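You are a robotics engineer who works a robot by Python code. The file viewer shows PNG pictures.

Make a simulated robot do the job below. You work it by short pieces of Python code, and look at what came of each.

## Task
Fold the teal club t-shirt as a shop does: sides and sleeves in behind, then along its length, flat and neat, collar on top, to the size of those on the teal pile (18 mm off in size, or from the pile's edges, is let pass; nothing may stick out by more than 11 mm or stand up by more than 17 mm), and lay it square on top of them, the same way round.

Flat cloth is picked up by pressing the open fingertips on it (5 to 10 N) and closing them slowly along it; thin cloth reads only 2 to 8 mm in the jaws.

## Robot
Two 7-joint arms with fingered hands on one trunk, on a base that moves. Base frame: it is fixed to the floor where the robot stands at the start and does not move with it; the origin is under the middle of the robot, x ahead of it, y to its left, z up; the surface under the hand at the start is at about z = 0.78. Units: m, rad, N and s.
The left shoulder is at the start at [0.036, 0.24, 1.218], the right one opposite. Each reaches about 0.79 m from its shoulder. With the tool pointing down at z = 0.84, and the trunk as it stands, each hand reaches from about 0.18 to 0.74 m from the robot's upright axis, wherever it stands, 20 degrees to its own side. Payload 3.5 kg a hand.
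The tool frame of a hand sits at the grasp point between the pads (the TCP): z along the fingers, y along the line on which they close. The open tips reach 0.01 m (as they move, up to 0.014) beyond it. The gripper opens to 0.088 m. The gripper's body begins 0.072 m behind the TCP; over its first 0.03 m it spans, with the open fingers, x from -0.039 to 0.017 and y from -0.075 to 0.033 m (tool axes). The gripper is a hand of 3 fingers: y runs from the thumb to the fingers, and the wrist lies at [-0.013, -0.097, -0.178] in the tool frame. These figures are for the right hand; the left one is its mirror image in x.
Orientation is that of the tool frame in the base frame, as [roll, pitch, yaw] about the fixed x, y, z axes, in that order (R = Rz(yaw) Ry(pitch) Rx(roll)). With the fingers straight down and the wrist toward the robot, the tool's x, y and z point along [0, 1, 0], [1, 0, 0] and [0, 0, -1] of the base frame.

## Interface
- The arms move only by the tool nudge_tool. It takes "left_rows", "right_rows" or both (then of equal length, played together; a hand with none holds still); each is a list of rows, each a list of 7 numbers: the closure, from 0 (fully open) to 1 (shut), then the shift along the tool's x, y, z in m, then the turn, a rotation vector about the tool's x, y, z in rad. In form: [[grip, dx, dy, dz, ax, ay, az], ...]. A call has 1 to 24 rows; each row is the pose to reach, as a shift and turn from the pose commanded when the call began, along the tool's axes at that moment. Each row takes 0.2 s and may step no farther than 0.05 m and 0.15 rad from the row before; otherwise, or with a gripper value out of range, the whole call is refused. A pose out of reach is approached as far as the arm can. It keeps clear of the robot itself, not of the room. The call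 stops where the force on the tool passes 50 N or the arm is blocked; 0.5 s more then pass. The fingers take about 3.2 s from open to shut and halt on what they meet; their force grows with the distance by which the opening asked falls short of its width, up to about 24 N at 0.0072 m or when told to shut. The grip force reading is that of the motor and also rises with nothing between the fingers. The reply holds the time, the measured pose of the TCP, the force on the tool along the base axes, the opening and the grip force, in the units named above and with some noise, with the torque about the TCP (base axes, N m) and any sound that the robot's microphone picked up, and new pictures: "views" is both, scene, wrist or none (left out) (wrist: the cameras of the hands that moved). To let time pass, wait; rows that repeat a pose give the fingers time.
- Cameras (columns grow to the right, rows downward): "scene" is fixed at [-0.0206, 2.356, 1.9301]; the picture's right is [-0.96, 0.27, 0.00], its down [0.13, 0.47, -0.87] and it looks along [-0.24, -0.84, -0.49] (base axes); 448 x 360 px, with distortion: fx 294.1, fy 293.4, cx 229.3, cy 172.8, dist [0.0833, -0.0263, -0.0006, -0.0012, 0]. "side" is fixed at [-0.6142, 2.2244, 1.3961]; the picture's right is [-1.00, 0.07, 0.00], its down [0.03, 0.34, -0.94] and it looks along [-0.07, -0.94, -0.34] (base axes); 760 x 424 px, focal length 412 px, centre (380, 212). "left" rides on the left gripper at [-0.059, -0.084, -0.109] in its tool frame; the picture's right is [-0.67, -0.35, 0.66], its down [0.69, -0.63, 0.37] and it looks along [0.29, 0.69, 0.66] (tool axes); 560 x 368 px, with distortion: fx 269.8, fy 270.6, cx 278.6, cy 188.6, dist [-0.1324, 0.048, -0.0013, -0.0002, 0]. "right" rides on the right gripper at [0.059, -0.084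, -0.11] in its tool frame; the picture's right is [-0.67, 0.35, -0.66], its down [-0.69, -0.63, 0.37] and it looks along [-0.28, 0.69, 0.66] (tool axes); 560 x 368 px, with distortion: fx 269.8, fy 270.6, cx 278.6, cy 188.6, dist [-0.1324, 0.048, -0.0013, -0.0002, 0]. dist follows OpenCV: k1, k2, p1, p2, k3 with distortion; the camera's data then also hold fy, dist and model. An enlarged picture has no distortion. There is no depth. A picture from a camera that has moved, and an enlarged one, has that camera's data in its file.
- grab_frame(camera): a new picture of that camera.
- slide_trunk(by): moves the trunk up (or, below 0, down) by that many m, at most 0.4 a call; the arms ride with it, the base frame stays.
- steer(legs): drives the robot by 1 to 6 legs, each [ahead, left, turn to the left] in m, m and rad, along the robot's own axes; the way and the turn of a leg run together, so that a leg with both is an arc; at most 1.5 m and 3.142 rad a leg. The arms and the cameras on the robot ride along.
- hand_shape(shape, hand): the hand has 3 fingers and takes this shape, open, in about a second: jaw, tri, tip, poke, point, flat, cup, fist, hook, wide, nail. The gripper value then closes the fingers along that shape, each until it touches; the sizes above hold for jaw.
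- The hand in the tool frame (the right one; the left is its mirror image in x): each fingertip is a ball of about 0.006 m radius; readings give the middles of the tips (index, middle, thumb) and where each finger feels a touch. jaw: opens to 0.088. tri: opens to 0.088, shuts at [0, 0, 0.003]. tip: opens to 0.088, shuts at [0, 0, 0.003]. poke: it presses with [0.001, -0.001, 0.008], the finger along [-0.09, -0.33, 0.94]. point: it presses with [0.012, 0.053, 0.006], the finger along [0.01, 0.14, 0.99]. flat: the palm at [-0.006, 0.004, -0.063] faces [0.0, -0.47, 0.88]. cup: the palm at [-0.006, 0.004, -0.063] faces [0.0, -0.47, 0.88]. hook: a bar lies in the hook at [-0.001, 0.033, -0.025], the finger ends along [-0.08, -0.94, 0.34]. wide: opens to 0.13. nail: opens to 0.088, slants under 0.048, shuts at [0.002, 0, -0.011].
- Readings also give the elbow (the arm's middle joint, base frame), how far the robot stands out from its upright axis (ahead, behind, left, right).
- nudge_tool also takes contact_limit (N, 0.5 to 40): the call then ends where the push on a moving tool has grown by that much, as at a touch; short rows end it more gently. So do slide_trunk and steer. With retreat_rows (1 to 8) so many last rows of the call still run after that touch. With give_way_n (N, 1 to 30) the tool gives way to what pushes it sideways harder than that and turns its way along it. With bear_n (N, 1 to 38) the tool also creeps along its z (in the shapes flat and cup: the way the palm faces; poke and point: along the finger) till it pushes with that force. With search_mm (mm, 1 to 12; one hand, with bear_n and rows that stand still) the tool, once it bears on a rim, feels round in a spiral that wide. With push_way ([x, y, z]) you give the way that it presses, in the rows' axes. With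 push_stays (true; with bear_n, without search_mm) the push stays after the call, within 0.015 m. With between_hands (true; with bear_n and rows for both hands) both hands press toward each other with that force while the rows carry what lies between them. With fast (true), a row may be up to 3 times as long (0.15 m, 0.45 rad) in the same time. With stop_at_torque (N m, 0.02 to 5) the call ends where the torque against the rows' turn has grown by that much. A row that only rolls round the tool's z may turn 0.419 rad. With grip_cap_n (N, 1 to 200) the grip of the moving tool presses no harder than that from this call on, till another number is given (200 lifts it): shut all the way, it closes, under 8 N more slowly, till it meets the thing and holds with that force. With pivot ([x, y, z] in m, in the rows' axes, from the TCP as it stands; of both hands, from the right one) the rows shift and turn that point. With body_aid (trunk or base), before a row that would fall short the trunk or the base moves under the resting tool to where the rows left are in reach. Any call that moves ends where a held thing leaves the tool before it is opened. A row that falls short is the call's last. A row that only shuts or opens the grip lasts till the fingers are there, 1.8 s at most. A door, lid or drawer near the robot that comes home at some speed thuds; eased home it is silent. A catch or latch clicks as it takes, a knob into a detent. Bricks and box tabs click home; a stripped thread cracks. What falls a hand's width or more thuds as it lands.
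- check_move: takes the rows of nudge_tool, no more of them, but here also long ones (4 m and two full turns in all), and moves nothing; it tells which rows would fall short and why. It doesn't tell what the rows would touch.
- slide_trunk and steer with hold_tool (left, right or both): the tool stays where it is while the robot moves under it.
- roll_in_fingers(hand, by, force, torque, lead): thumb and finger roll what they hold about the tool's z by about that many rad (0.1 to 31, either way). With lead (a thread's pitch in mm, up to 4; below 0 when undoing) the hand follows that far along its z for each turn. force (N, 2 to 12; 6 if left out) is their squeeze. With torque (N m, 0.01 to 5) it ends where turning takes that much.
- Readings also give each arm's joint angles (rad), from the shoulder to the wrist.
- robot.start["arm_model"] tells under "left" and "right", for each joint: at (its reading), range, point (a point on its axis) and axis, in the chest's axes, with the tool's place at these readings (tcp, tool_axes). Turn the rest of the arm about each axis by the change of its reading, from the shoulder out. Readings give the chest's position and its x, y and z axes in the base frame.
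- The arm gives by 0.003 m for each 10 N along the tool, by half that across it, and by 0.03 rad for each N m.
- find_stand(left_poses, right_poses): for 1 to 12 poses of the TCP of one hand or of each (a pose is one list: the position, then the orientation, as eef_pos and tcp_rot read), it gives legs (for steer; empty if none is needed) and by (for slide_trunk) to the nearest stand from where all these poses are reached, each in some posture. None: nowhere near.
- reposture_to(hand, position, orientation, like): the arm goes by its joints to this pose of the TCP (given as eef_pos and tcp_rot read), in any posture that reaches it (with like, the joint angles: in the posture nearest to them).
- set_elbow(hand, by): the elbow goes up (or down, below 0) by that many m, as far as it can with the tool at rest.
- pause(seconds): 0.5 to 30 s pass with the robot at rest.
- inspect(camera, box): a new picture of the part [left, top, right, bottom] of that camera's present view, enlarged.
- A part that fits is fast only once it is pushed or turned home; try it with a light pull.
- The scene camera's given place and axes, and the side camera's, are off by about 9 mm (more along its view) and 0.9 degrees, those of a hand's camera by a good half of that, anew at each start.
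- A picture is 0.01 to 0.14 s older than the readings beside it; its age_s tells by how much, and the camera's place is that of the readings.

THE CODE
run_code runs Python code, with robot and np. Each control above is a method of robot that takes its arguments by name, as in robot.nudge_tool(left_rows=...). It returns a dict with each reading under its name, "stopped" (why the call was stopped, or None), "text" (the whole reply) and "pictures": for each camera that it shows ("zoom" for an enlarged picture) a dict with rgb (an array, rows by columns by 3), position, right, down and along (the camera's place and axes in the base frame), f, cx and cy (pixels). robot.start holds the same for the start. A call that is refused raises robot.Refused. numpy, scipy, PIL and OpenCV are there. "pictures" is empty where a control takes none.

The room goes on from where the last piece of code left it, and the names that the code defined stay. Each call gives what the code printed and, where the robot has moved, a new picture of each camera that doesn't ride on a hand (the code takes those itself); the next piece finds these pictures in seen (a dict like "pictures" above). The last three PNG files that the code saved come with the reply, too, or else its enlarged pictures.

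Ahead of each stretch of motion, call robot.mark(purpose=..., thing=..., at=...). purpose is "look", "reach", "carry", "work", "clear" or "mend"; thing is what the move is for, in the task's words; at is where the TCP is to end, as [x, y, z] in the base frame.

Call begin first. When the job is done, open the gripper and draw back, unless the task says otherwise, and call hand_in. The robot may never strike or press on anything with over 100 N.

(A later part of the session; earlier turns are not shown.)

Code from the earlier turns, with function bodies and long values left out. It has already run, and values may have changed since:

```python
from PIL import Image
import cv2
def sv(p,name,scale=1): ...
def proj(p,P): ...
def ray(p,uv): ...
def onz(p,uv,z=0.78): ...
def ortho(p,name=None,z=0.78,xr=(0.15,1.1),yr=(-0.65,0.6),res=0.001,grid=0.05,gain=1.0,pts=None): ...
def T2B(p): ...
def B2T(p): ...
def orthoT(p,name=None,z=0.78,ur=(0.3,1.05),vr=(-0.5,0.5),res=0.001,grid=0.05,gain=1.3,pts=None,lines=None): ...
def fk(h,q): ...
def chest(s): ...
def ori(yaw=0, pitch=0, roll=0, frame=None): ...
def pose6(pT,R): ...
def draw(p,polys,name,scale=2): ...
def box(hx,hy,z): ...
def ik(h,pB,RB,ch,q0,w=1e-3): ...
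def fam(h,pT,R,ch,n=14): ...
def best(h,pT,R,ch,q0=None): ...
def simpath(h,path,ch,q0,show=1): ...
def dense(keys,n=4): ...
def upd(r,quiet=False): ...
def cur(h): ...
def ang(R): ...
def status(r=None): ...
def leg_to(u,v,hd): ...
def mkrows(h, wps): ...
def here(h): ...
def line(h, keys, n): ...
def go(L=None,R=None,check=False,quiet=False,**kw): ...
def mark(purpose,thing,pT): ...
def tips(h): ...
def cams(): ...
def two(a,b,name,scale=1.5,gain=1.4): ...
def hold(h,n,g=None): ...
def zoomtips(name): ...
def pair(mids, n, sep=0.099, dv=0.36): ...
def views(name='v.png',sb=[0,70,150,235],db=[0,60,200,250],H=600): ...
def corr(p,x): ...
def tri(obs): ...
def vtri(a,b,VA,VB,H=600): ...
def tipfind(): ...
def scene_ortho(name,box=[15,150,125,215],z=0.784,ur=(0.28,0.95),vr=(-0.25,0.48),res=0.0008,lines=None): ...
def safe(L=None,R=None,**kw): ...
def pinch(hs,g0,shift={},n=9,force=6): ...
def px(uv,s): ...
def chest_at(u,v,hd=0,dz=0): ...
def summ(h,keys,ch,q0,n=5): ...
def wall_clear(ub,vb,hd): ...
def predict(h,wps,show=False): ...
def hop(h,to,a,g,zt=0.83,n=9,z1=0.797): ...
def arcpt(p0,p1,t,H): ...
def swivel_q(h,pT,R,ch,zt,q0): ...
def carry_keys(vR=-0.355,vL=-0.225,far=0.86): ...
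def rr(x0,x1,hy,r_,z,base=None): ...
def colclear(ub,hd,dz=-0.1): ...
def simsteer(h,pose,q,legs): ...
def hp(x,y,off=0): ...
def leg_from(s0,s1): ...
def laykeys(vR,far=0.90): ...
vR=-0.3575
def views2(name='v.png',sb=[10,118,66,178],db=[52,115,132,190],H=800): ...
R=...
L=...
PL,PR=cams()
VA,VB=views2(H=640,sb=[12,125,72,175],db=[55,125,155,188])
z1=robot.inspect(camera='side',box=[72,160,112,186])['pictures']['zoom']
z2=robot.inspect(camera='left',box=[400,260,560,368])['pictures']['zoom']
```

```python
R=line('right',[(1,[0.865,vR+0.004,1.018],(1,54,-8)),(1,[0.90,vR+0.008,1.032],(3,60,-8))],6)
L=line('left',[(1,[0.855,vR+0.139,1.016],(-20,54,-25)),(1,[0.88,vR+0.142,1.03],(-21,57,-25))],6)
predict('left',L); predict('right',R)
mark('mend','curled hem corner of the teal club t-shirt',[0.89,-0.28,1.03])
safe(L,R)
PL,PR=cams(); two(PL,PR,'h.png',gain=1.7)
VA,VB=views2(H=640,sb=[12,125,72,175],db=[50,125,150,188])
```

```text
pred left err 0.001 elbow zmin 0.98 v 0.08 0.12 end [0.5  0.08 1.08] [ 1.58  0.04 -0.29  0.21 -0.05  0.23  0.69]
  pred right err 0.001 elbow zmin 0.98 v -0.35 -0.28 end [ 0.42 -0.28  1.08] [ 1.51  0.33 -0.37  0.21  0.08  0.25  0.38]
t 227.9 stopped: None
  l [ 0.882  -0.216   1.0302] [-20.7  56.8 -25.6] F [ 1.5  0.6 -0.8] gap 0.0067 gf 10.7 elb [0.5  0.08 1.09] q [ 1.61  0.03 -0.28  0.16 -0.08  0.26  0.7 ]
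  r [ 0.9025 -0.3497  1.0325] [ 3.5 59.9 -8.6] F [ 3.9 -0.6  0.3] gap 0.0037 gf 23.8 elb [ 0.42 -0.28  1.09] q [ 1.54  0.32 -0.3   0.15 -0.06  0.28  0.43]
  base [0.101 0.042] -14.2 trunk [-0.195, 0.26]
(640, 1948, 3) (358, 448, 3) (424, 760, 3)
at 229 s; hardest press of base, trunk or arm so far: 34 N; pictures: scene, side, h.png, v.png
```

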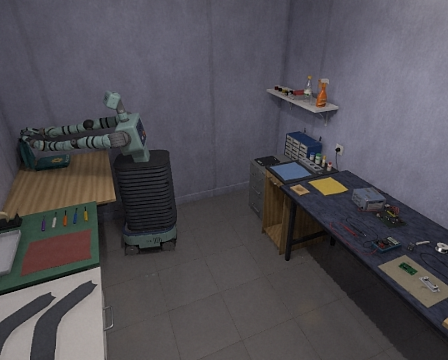

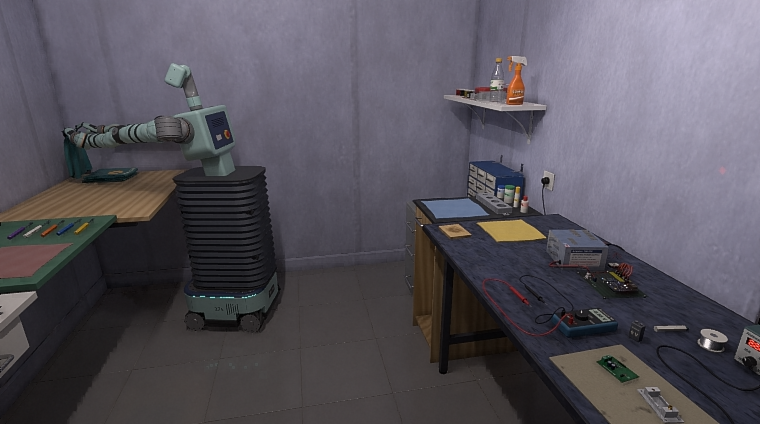

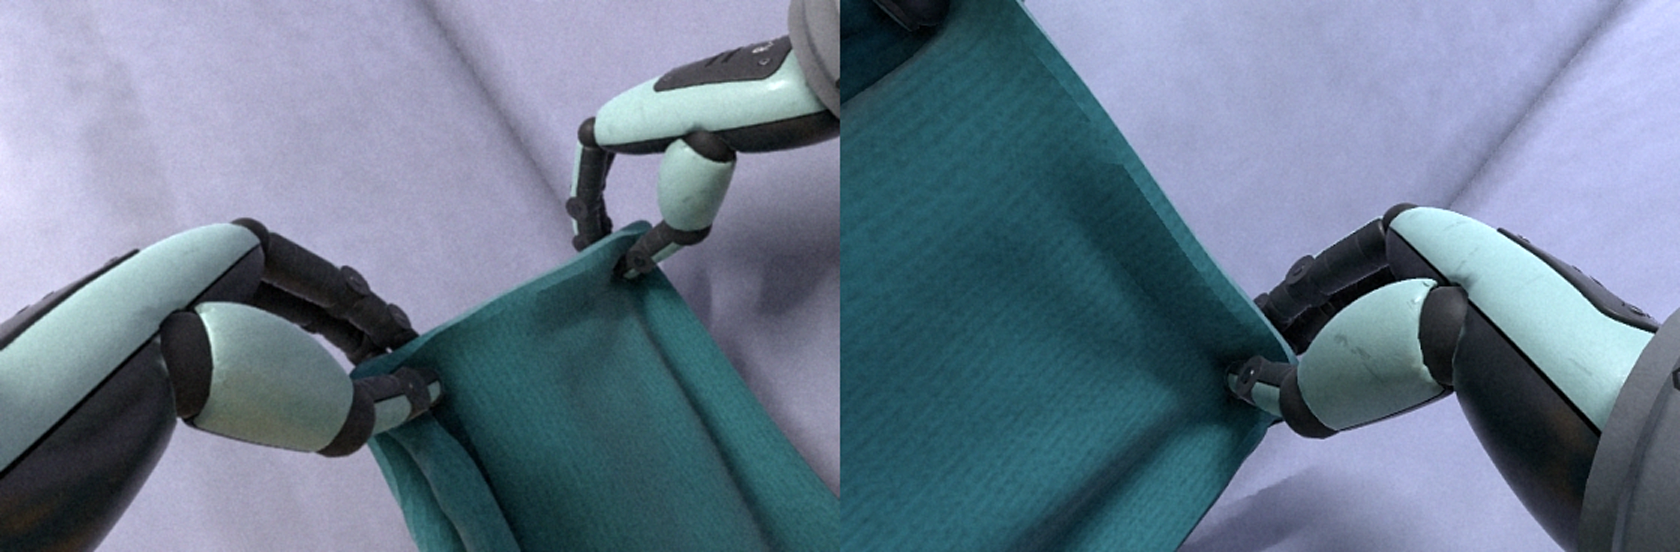

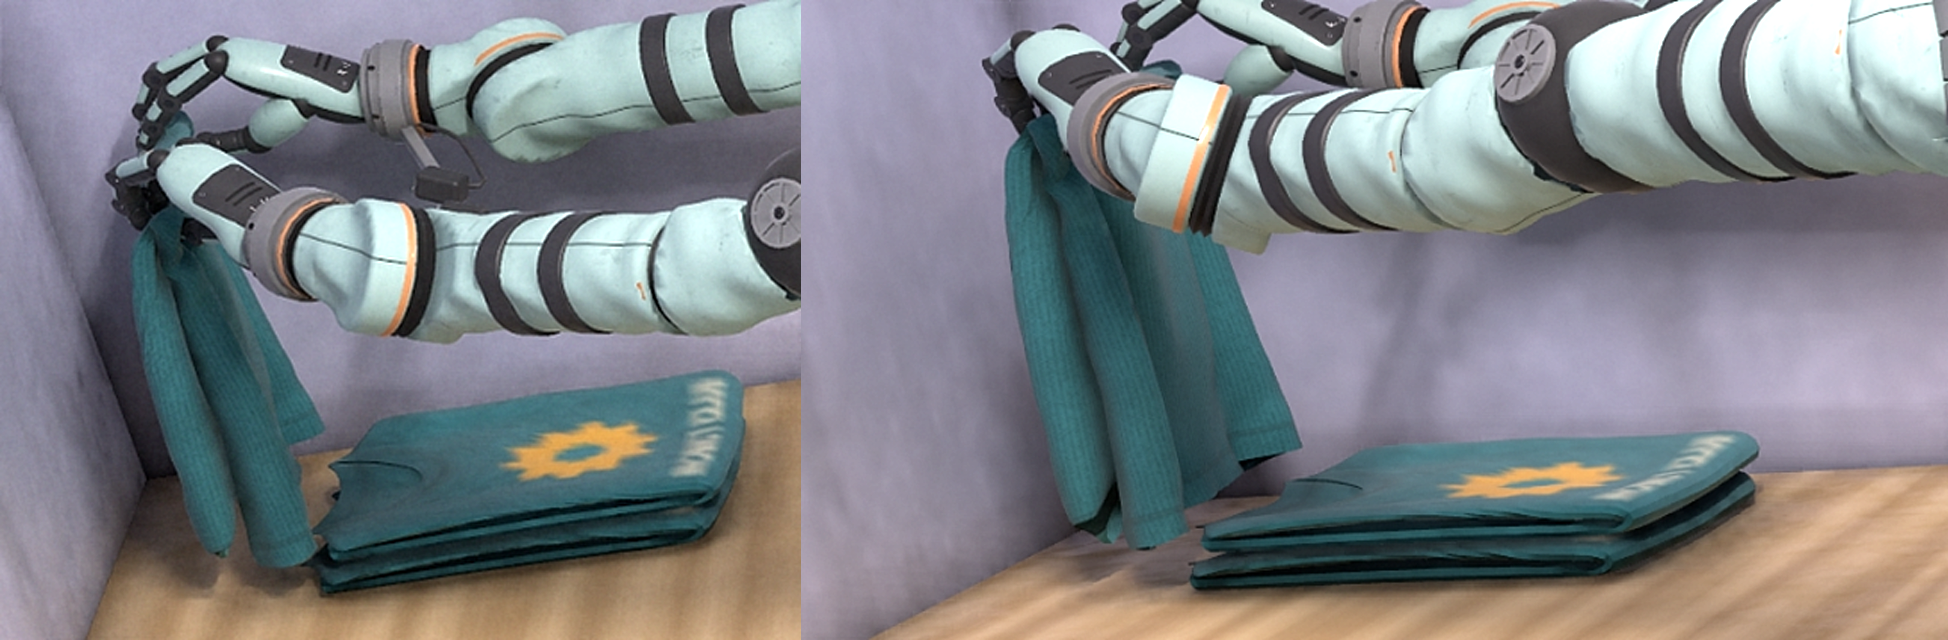

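```python
for n_,a1,b1 in[('hem left',(309,555),(1188,533)),('band',(258,563),(1130,543)),('hem right',(324,430),(1302,447)),('shoulder L',(218,555),(1080,527)),('mid',(296,474),(1243,470))]:
    print(n_,vtri(a1,b1,VA,VB,H=640).round(3))
z1=robot.inspect(camera='side',box=[66,156,108,184])['pictures']['zoom']; z2=robot.inspect(camera='scene',box=[18,148,52,174])['pictures']['zoom']
Image.fromarray(np.clip(cv2.resize(z1['rgb'],None,fx=2,fy=2,interpolation=cv2.INTER_CUBIC)*2.0,0,255).astype(np.uint8)).save('z1.png')
Image.fromarray(np.clip(cv2.resize(z2['rgb'],None,fx=2.5,fy=2.5,interpolation=cv2.INTER_CUBIC)*2.0,0,255).astype(np.uint8)).save('z2.png')
```

```text
hem left [ 0.871 -0.204  0.81 ]
band [ 0.901 -0.209  0.806]
hem right [ 0.88  -0.373  0.82 ]
shoulder L [ 0.918 -0.2    0.819]
mid [ 0.888 -0.315  0.818]
at 230 s; hardest press of base, trunk or arm so far: 34 N; pictures: z1.png, z2.png
```

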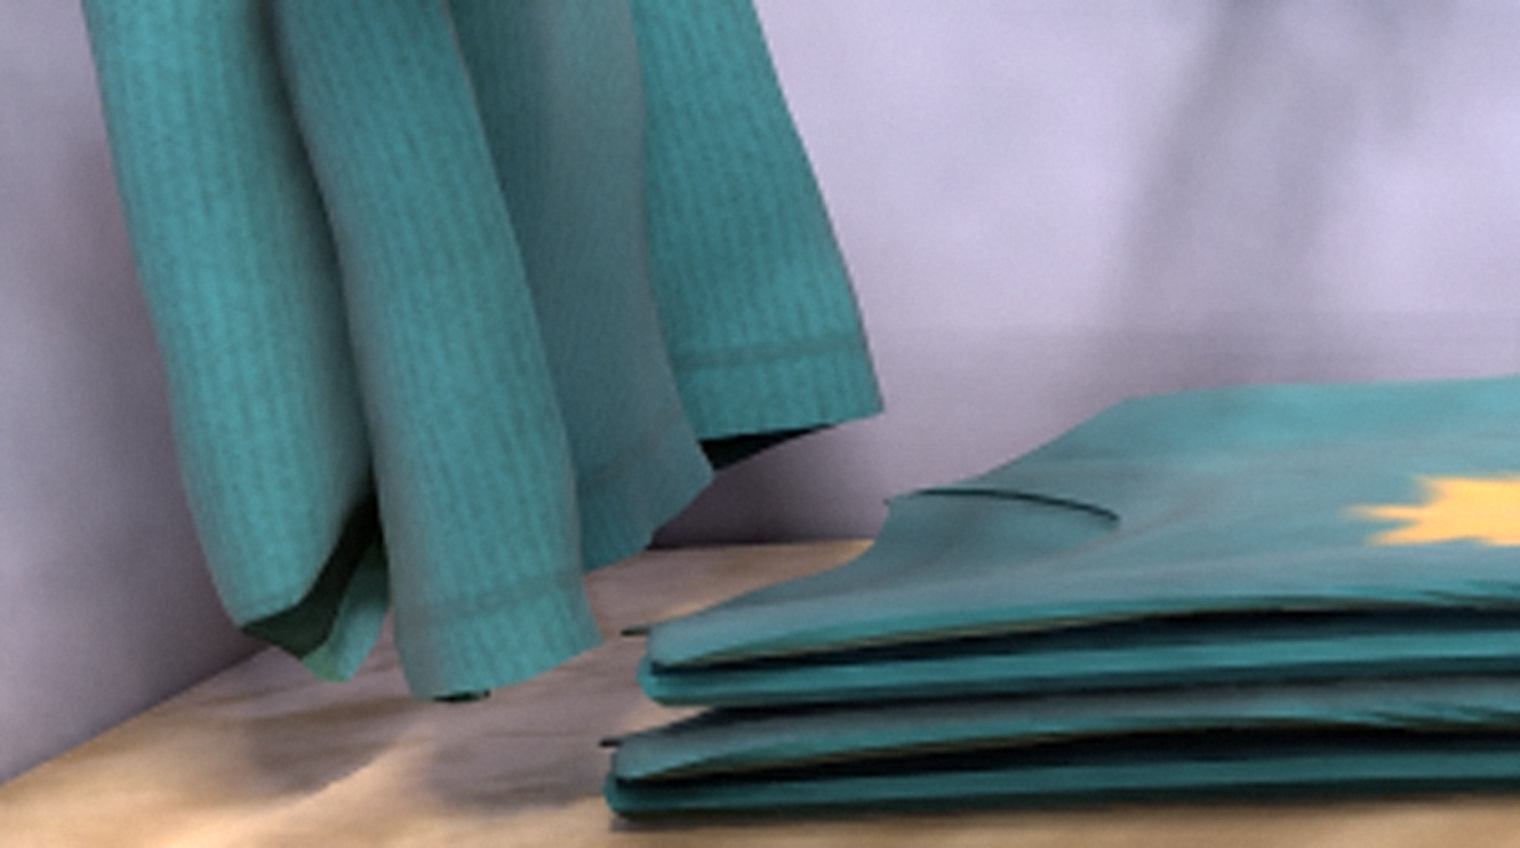

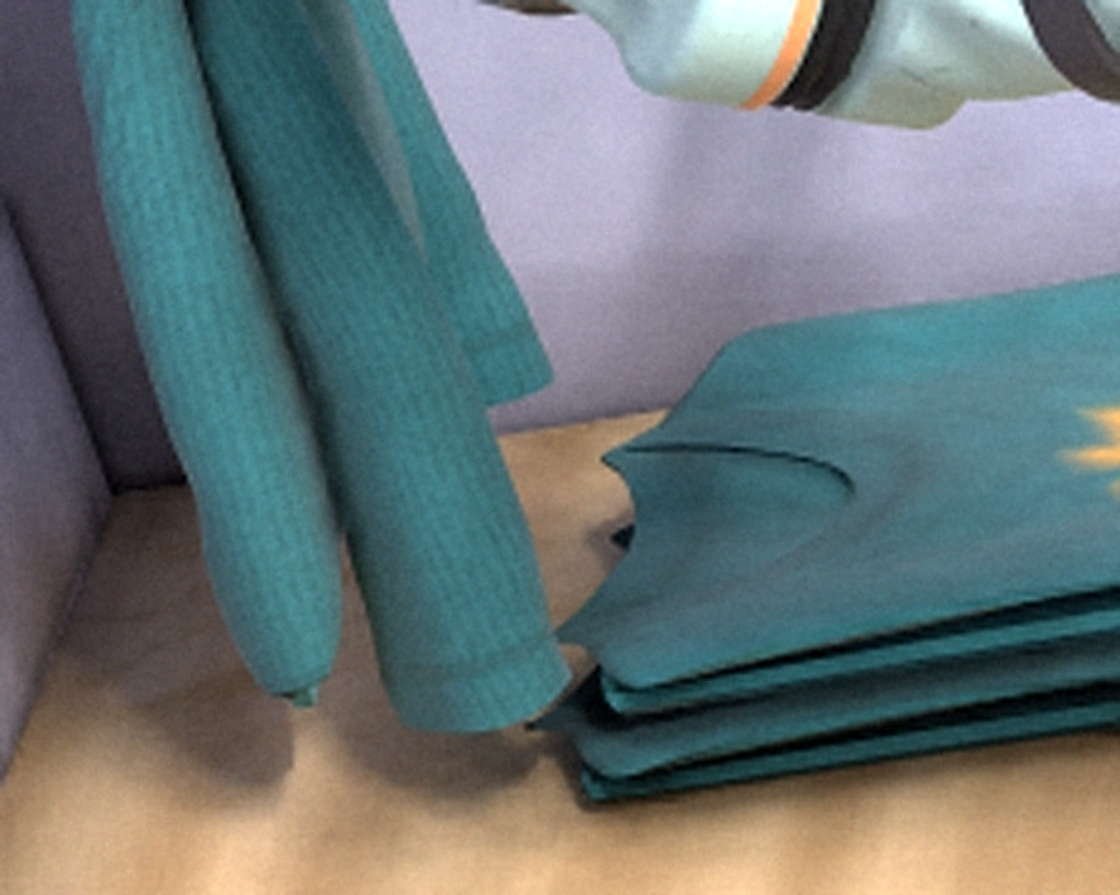

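```python
R=line('right',[(1,[0.9005,-0.345,1.014],(3,60,-8))],3)
L=line('left',[(1,[0.882,-0.209,1.014],(-21,57,-25))],3)
mark('carry','teal club t-shirt onto the teal pile',[0.655,-0.29,0.845])
go(L,R,check=True)
predict('left',L); predict('right',R)
```

```text
every row is in reach
left fingertips at the last pose, as now bent (base frame): [[0.905, -0.106, 1.022], [0.911, -0.095, 1.019], [0.895, -0.101, 1.01]]
right fingertips at the last pose, as now bent (base frame): [[0.94, -0.225, 1.017], [0.942, -0.24, 1.02], [0.931, -0.233, 1.007]]
  pred left err 0.002 elbow zmin 1.07 v 0.08 0.09 end [0.5  0.09 1.07] [ 1.56  0.04 -0.28  0.19 -0.06  0.27  0.67]
  pred right err 0.003 elbow zmin 1.07 v -0.28 -0.28 end [ 0.42 -0.28  1.07] [ 1.49  0.3  -0.25  0.19 -0.02  0.28  0.34]
at 230 s; hardest press of base, trunk or arm so far: 34 N; pictures: scene, side
```

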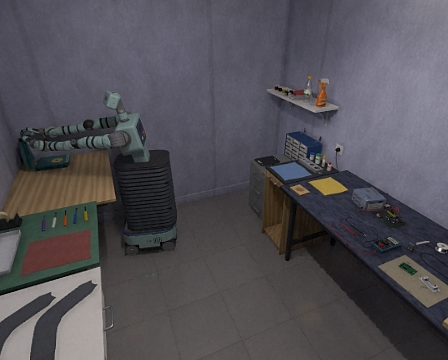

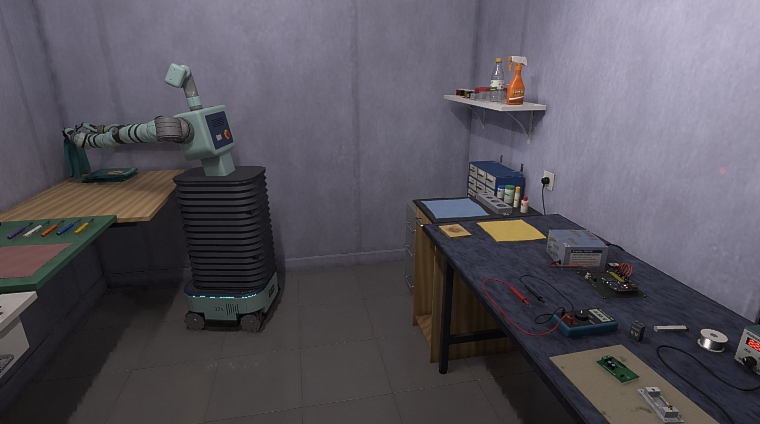

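```python
safe(L,R)
VA,VB=views2(H=640,sb=[18,145,58,175],db=[62,150,122,186])
```

```text
t 231.9 stopped: None
  l [ 0.8829 -0.2101  1.0133] [-21.1  57.1 -24.5] F [1.9 0.5 0.5] gap 0.0067 gf 10.5 elb [0.5  0.09 1.07] q [ 1.54  0.04 -0.24  0.23 -0.08  0.24  0.65]
  r [ 0.8997 -0.3444  1.0117] [ 2.4 59.9 -7.6] F [ 3.7 -0.6  1. ] gap 0.0037 gf 24.0 elb [ 0.41 -0.28  1.06] q [ 1.45  0.31 -0.23  0.29 -0.01  0.22  0.35]
  base [0.101 0.042] -14.2 trunk [-0.195, 0.26]
(640, 1948, 3) (358, 448, 3) (424, 760, 3)
at 232 s; hardest press of base, trunk or arm so far: 34 N; pictures: scene, side, v.png
```

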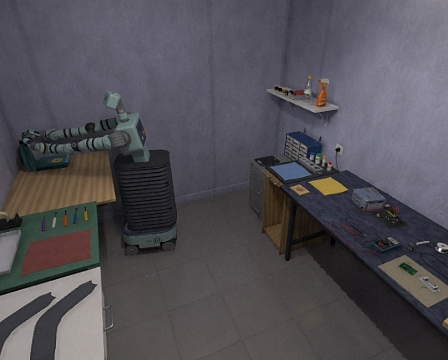

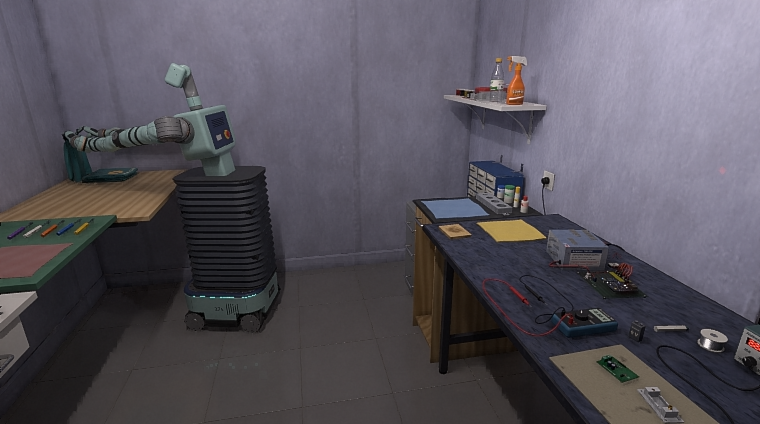

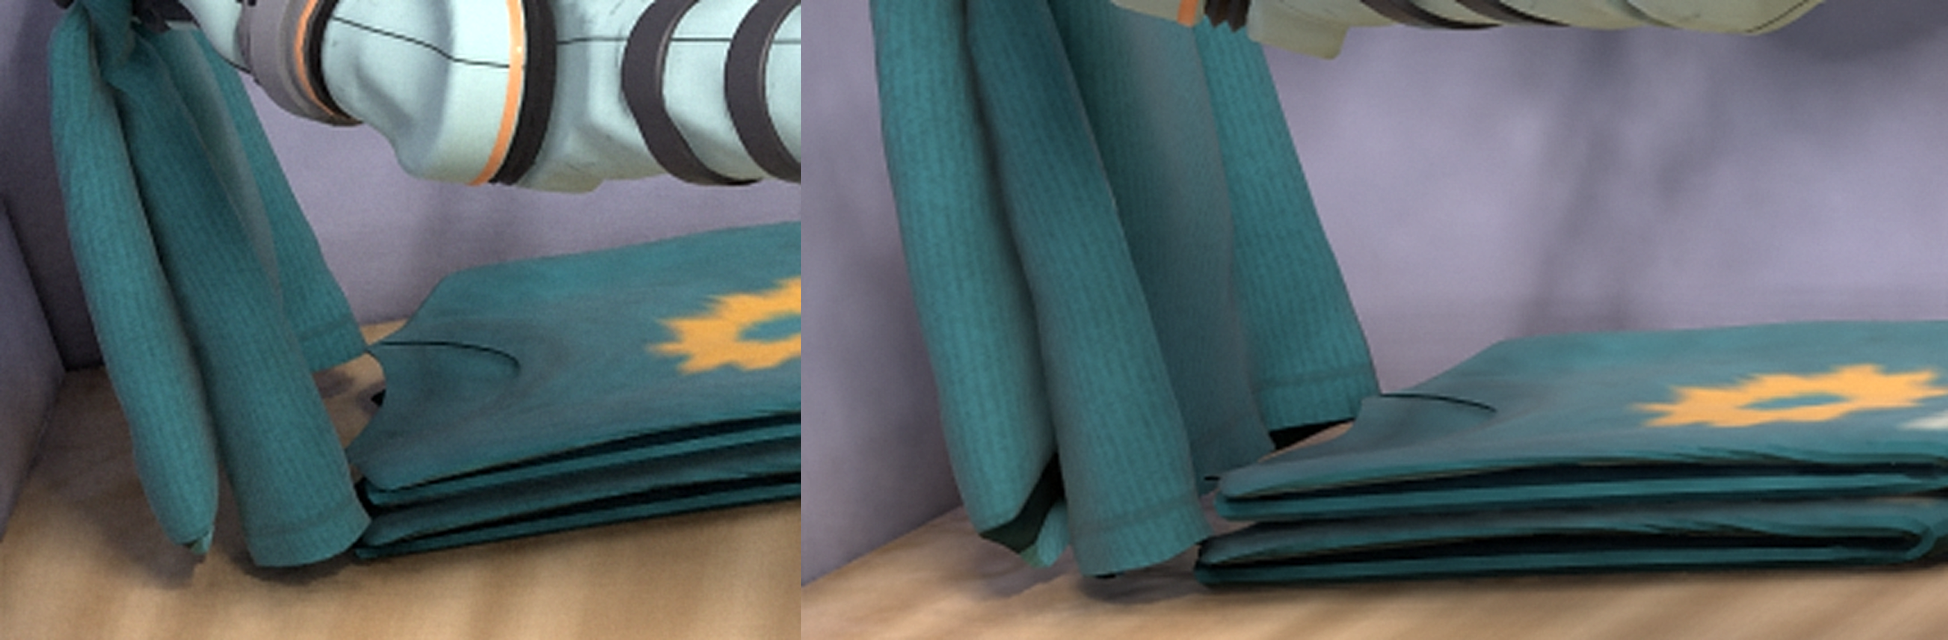

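```python
R=line('right',[(1,[0.86,-0.346,1.009],(1,55,-8)),(1,[0.825,-0.353,1.002],(0,50,-8)),(1,[0.785,vR,0.985],(0,46,-8))],9)
L=line('left',[(1,[0.855,-0.21,1.009],(-21,55,-25)),(1,[0.825,-0.217,1.002],(-20,52,-25)),(1,[0.785,vR+0.136,0.985],(-18,48,-25))],9)
predict('left',L); predict('right',R)
safe(L,R)
PL,PR=cams(); two(PL,PR,'h.png',gain=1.9)
VA,VB=views2(H=640,sb=[18,135,68,175],db=[62,138,142,186])
```

```text
pred left err 0.0 elbow zmin 0.94 v 0.11 0.13 end [0.45 0.12 0.94] [ 1.08 -0.04 -0.25  1.15 -0.03 -0.52  0.83]
  pred right err 0.0 elbow zmin 0.94 v -0.37 -0.3 end [ 0.32 -0.37  0.94] [ 0.94  0.51 -0.23  1.37  0.37 -0.69  0.52]
t 235.3 stopped: None
  l [ 0.782  -0.2193  0.9854] [-18.1  48.1 -25.1] F [1.5 0.3 1.2] gap 0.0061 gf 10.9 elb [0.47 0.14 0.94] q [ 1.11  0.07 -0.42  1.18 -0.07 -0.57  1.1 ]
  r [ 0.7836 -0.3577  0.9865] [ 0.2 46.  -7.9] F [ 4.5 -0.1  0.6] gap 0.0038 gf 23.6 elb [ 0.32 -0.37  0.94] q [ 0.94  0.53 -0.23  1.39  0.4  -0.7   0.51]
  base [0.101 0.042] -14.2 trunk [-0.195, 0.26]
(640, 1948, 3) (358, 448, 3) (424, 760, 3)
at 236 s; hardest press of base, trunk or arm so far: 34 N; pictures: scene, side, h.png, v.png
```

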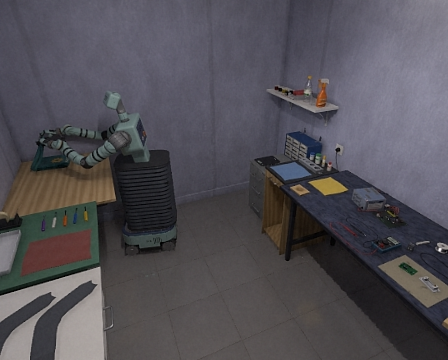

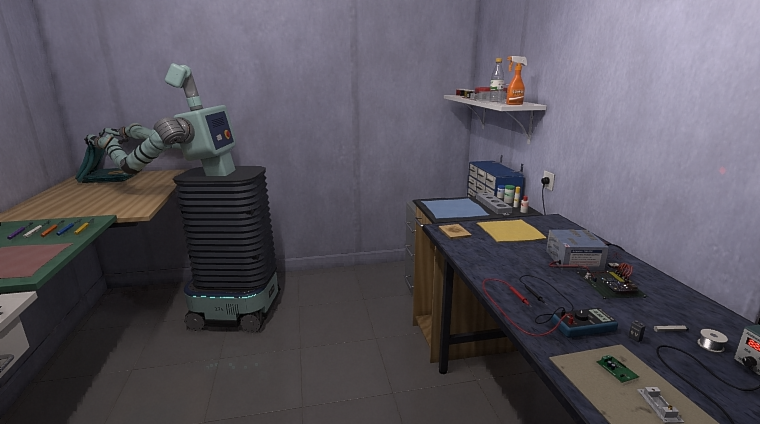

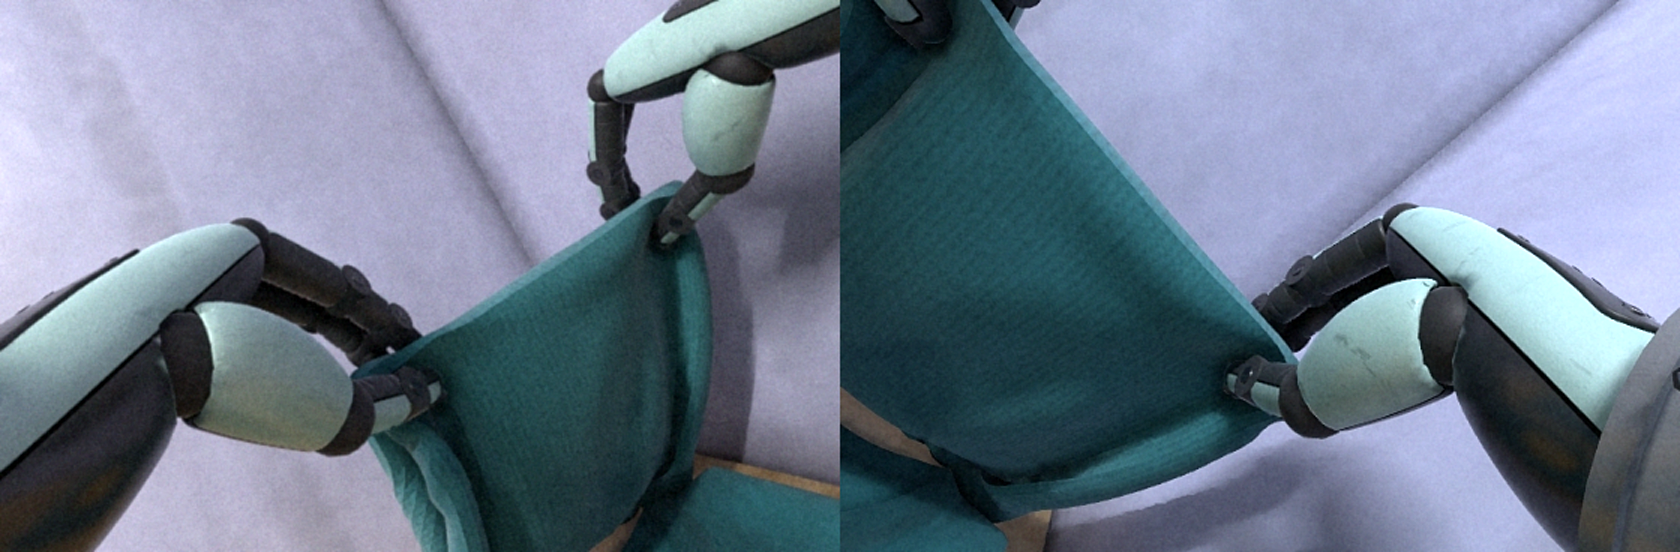

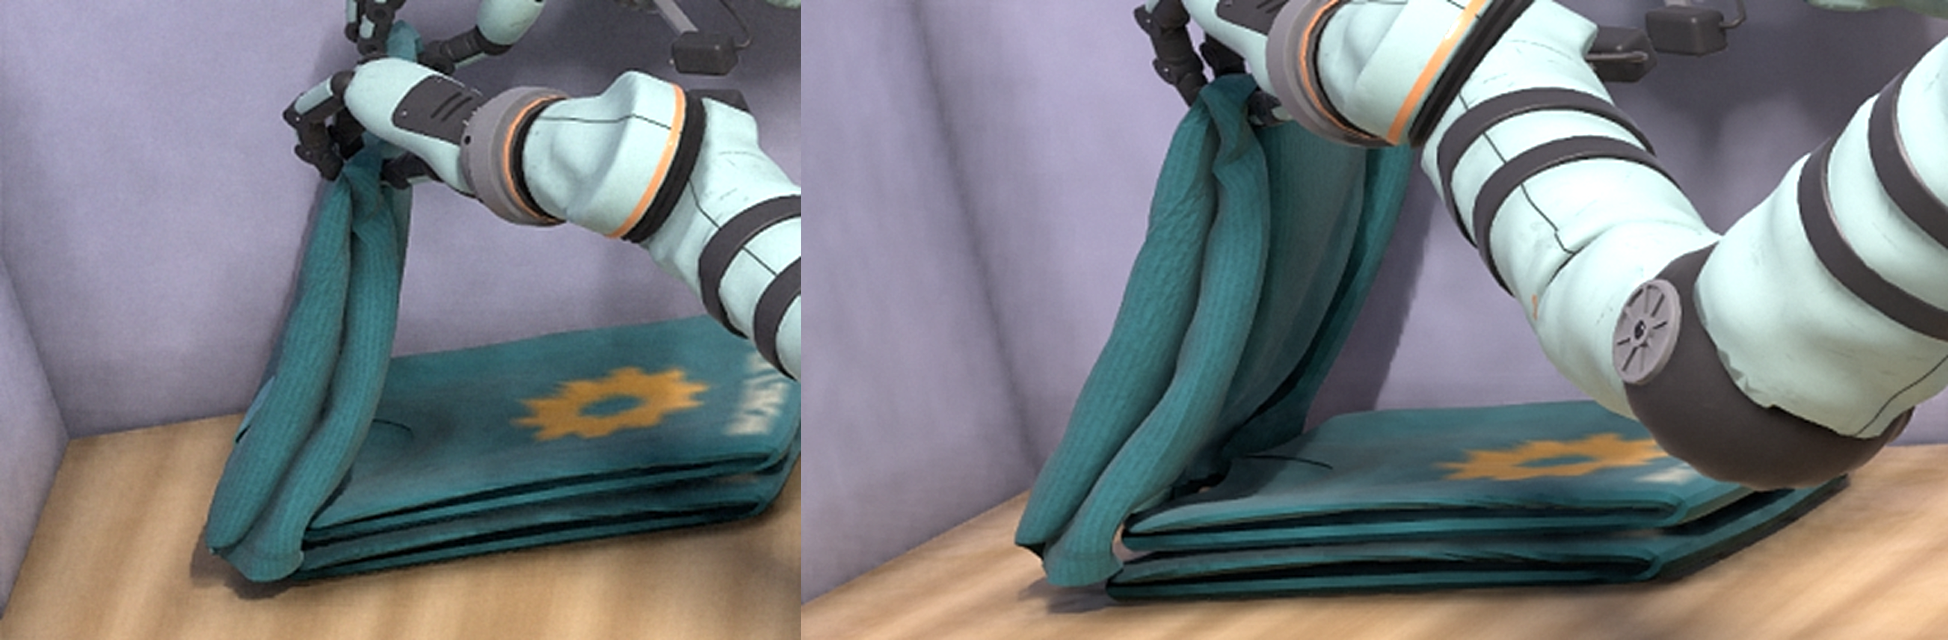

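```python
z1=robot.inspect(camera='side',box=[72,156,114,184])['pictures']['zoom']; z2=robot.inspect(camera='left',box=[230,230,560,368])['pictures']['zoom']; z3=robot.inspect(camera='right',box=[0,200,260,368])['pictures']['zoom']
def big(z,name,s=2,g=2.2): Image.fromarray(np.clip(cv2.resize(z['rgb'],None,fx=s,fy=s,interpolation=cv2.INTER_CUBIC)*g,0,255).astype(np.uint8)).save(name)
big(z1,'z1.png'); big(z2,'z2.png',2.5,2.6); big(z3,'z3.png',2.5,2.8)
```

```text
at 236 s; hardest press of base, trunk or arm so far: 34 N; pictures: z1.png, z2.png, z3.png
```

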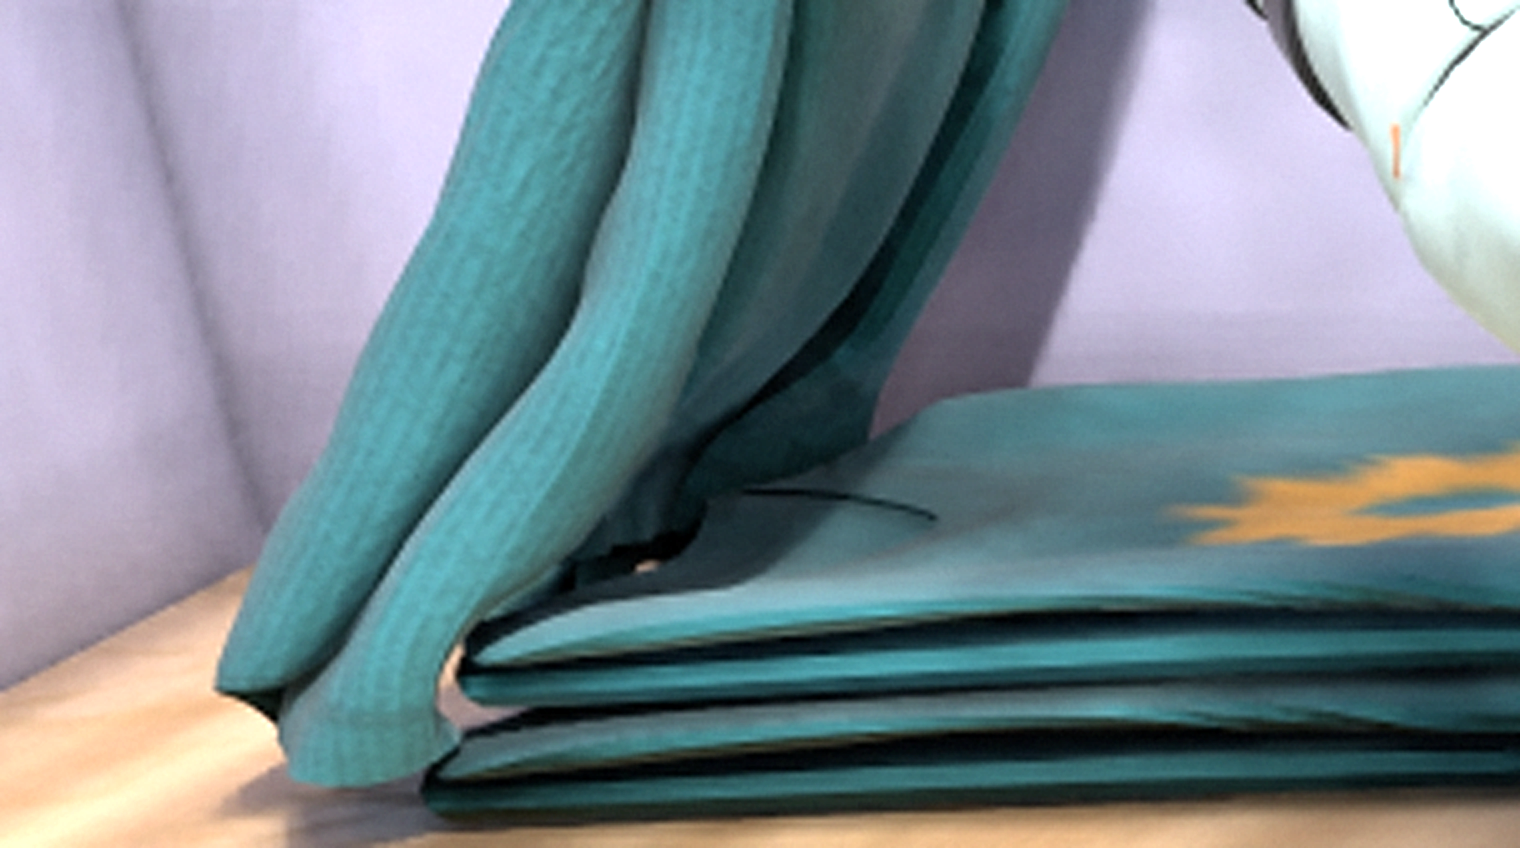

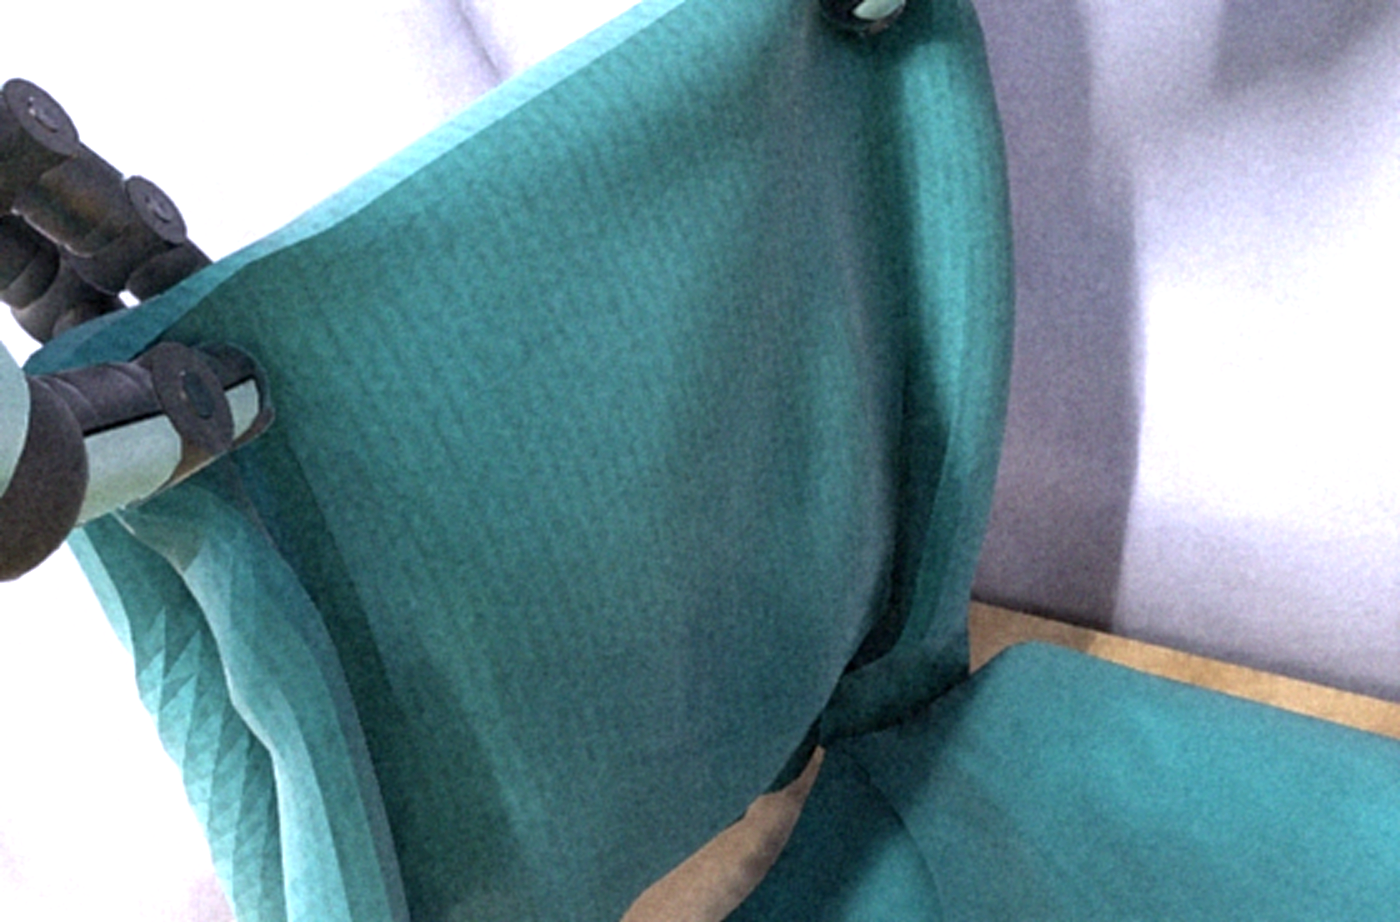

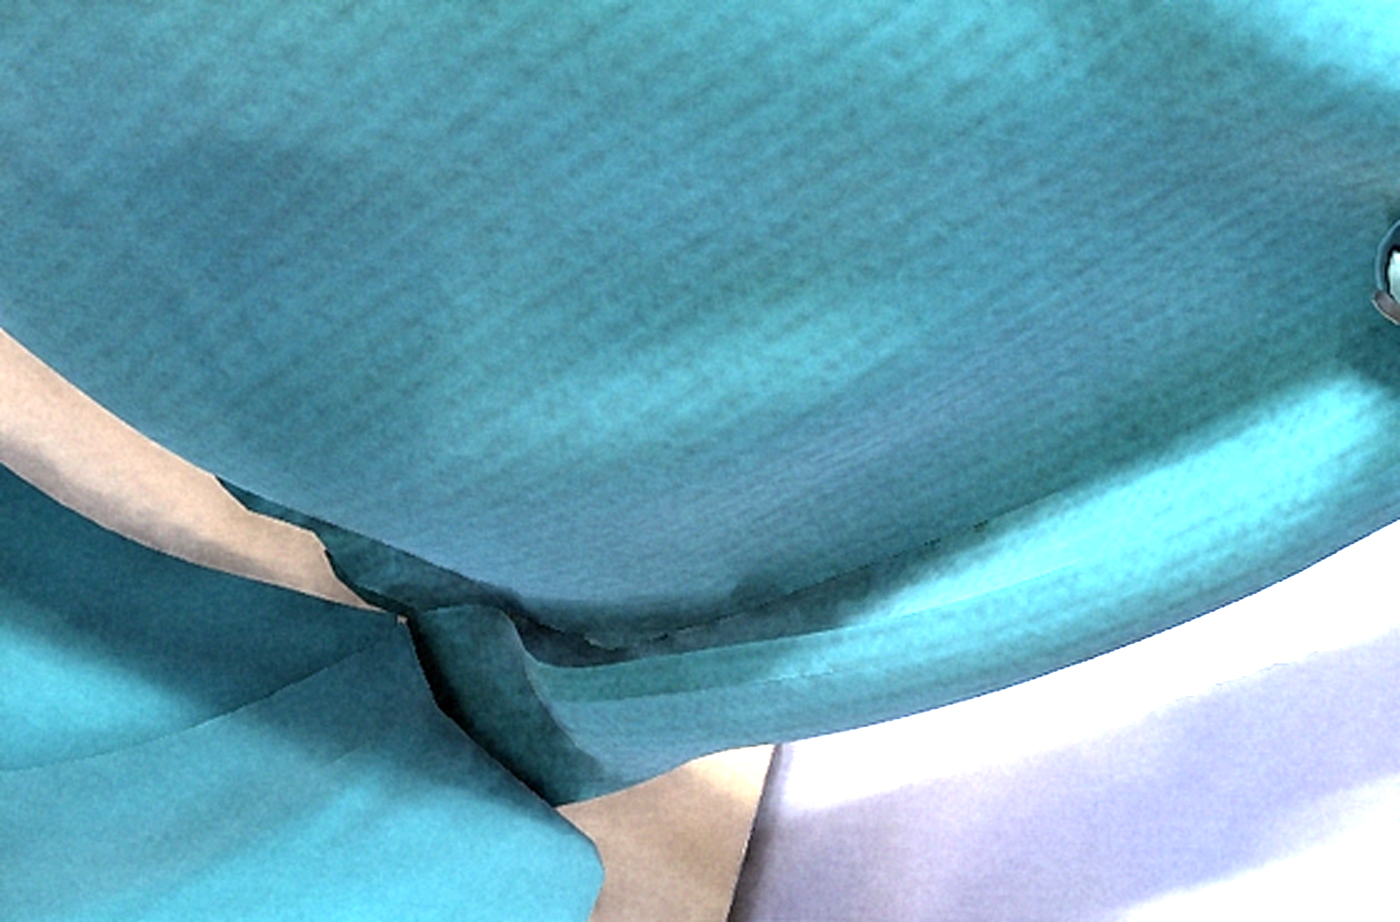

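```python
R=line('right',[(1,[0.83,-0.356,1.006],(1,51,-8)),(1,[0.87,-0.357,1.02],(2,57,-8)),(1,[0.896,-0.359,1.026],(3,60,-8))],8)
L=line('left',[(1,[0.815,-0.221,1.0],(-18,51,-25)),(1,[0.84,-0.225,1.011],(-17,54,-25)),(1,[0.855,-0.229,1.018],(-16,56,-25))],8)
predict('left',L); predict('right',R)
mark('mend','folded-under hem edge of the teal club t-shirt',[0.896,-0.359,1.026])
safe(L,R)
PL,PR=cams(); two(PL,PR,'h.png',gain=1.9)
VA,VB=views2(H=640,sb=[18,135,68,175],db=[58,138,138,186])
```

```text
pred left err 0.0 elbow zmin 0.95 v 0.08 0.14 end [0.48 0.08 1.01] [ 1.37 -0.09  0.03  0.61 -0.66 -0.07  1.04]
  pred right err 0.001 elbow zmin 0.95 v -0.36 -0.29 end [ 0.42 -0.29  1.07] [ 1.5   0.35 -0.42  0.22  0.12  0.27  0.4 ]
t 237.7 stopped: None
  l [ 0.8571 -0.2309  1.0164] [-15.5  55.8 -25.5] F [ 4.7 -0.1  1. ] gap 0.0061 gf 10.7 elb [0.47 0.08 1.01] q [ 1.38 -0.09  0.04  0.6  -0.71 -0.08  1.09]
  r [ 0.8981 -0.3607  1.0271] [ 3.7 60.1 -8.6] F [ 3.3 -0.4  1.2] gap 0.0038 gf 24.3 elb [ 0.42 -0.29  1.08] q [ 1.51  0.36 -0.5   0.2   0.18  0.28  0.4 ]
  base [0.101 0.042] -14.2 trunk [-0.195, 0.26]
(640, 1948, 3) (358, 448, 3) (424, 760, 3)
at 239 s; hardest press of base, trunk or arm so far: 34 N; pictures: scene, side, h.png, v.png
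```

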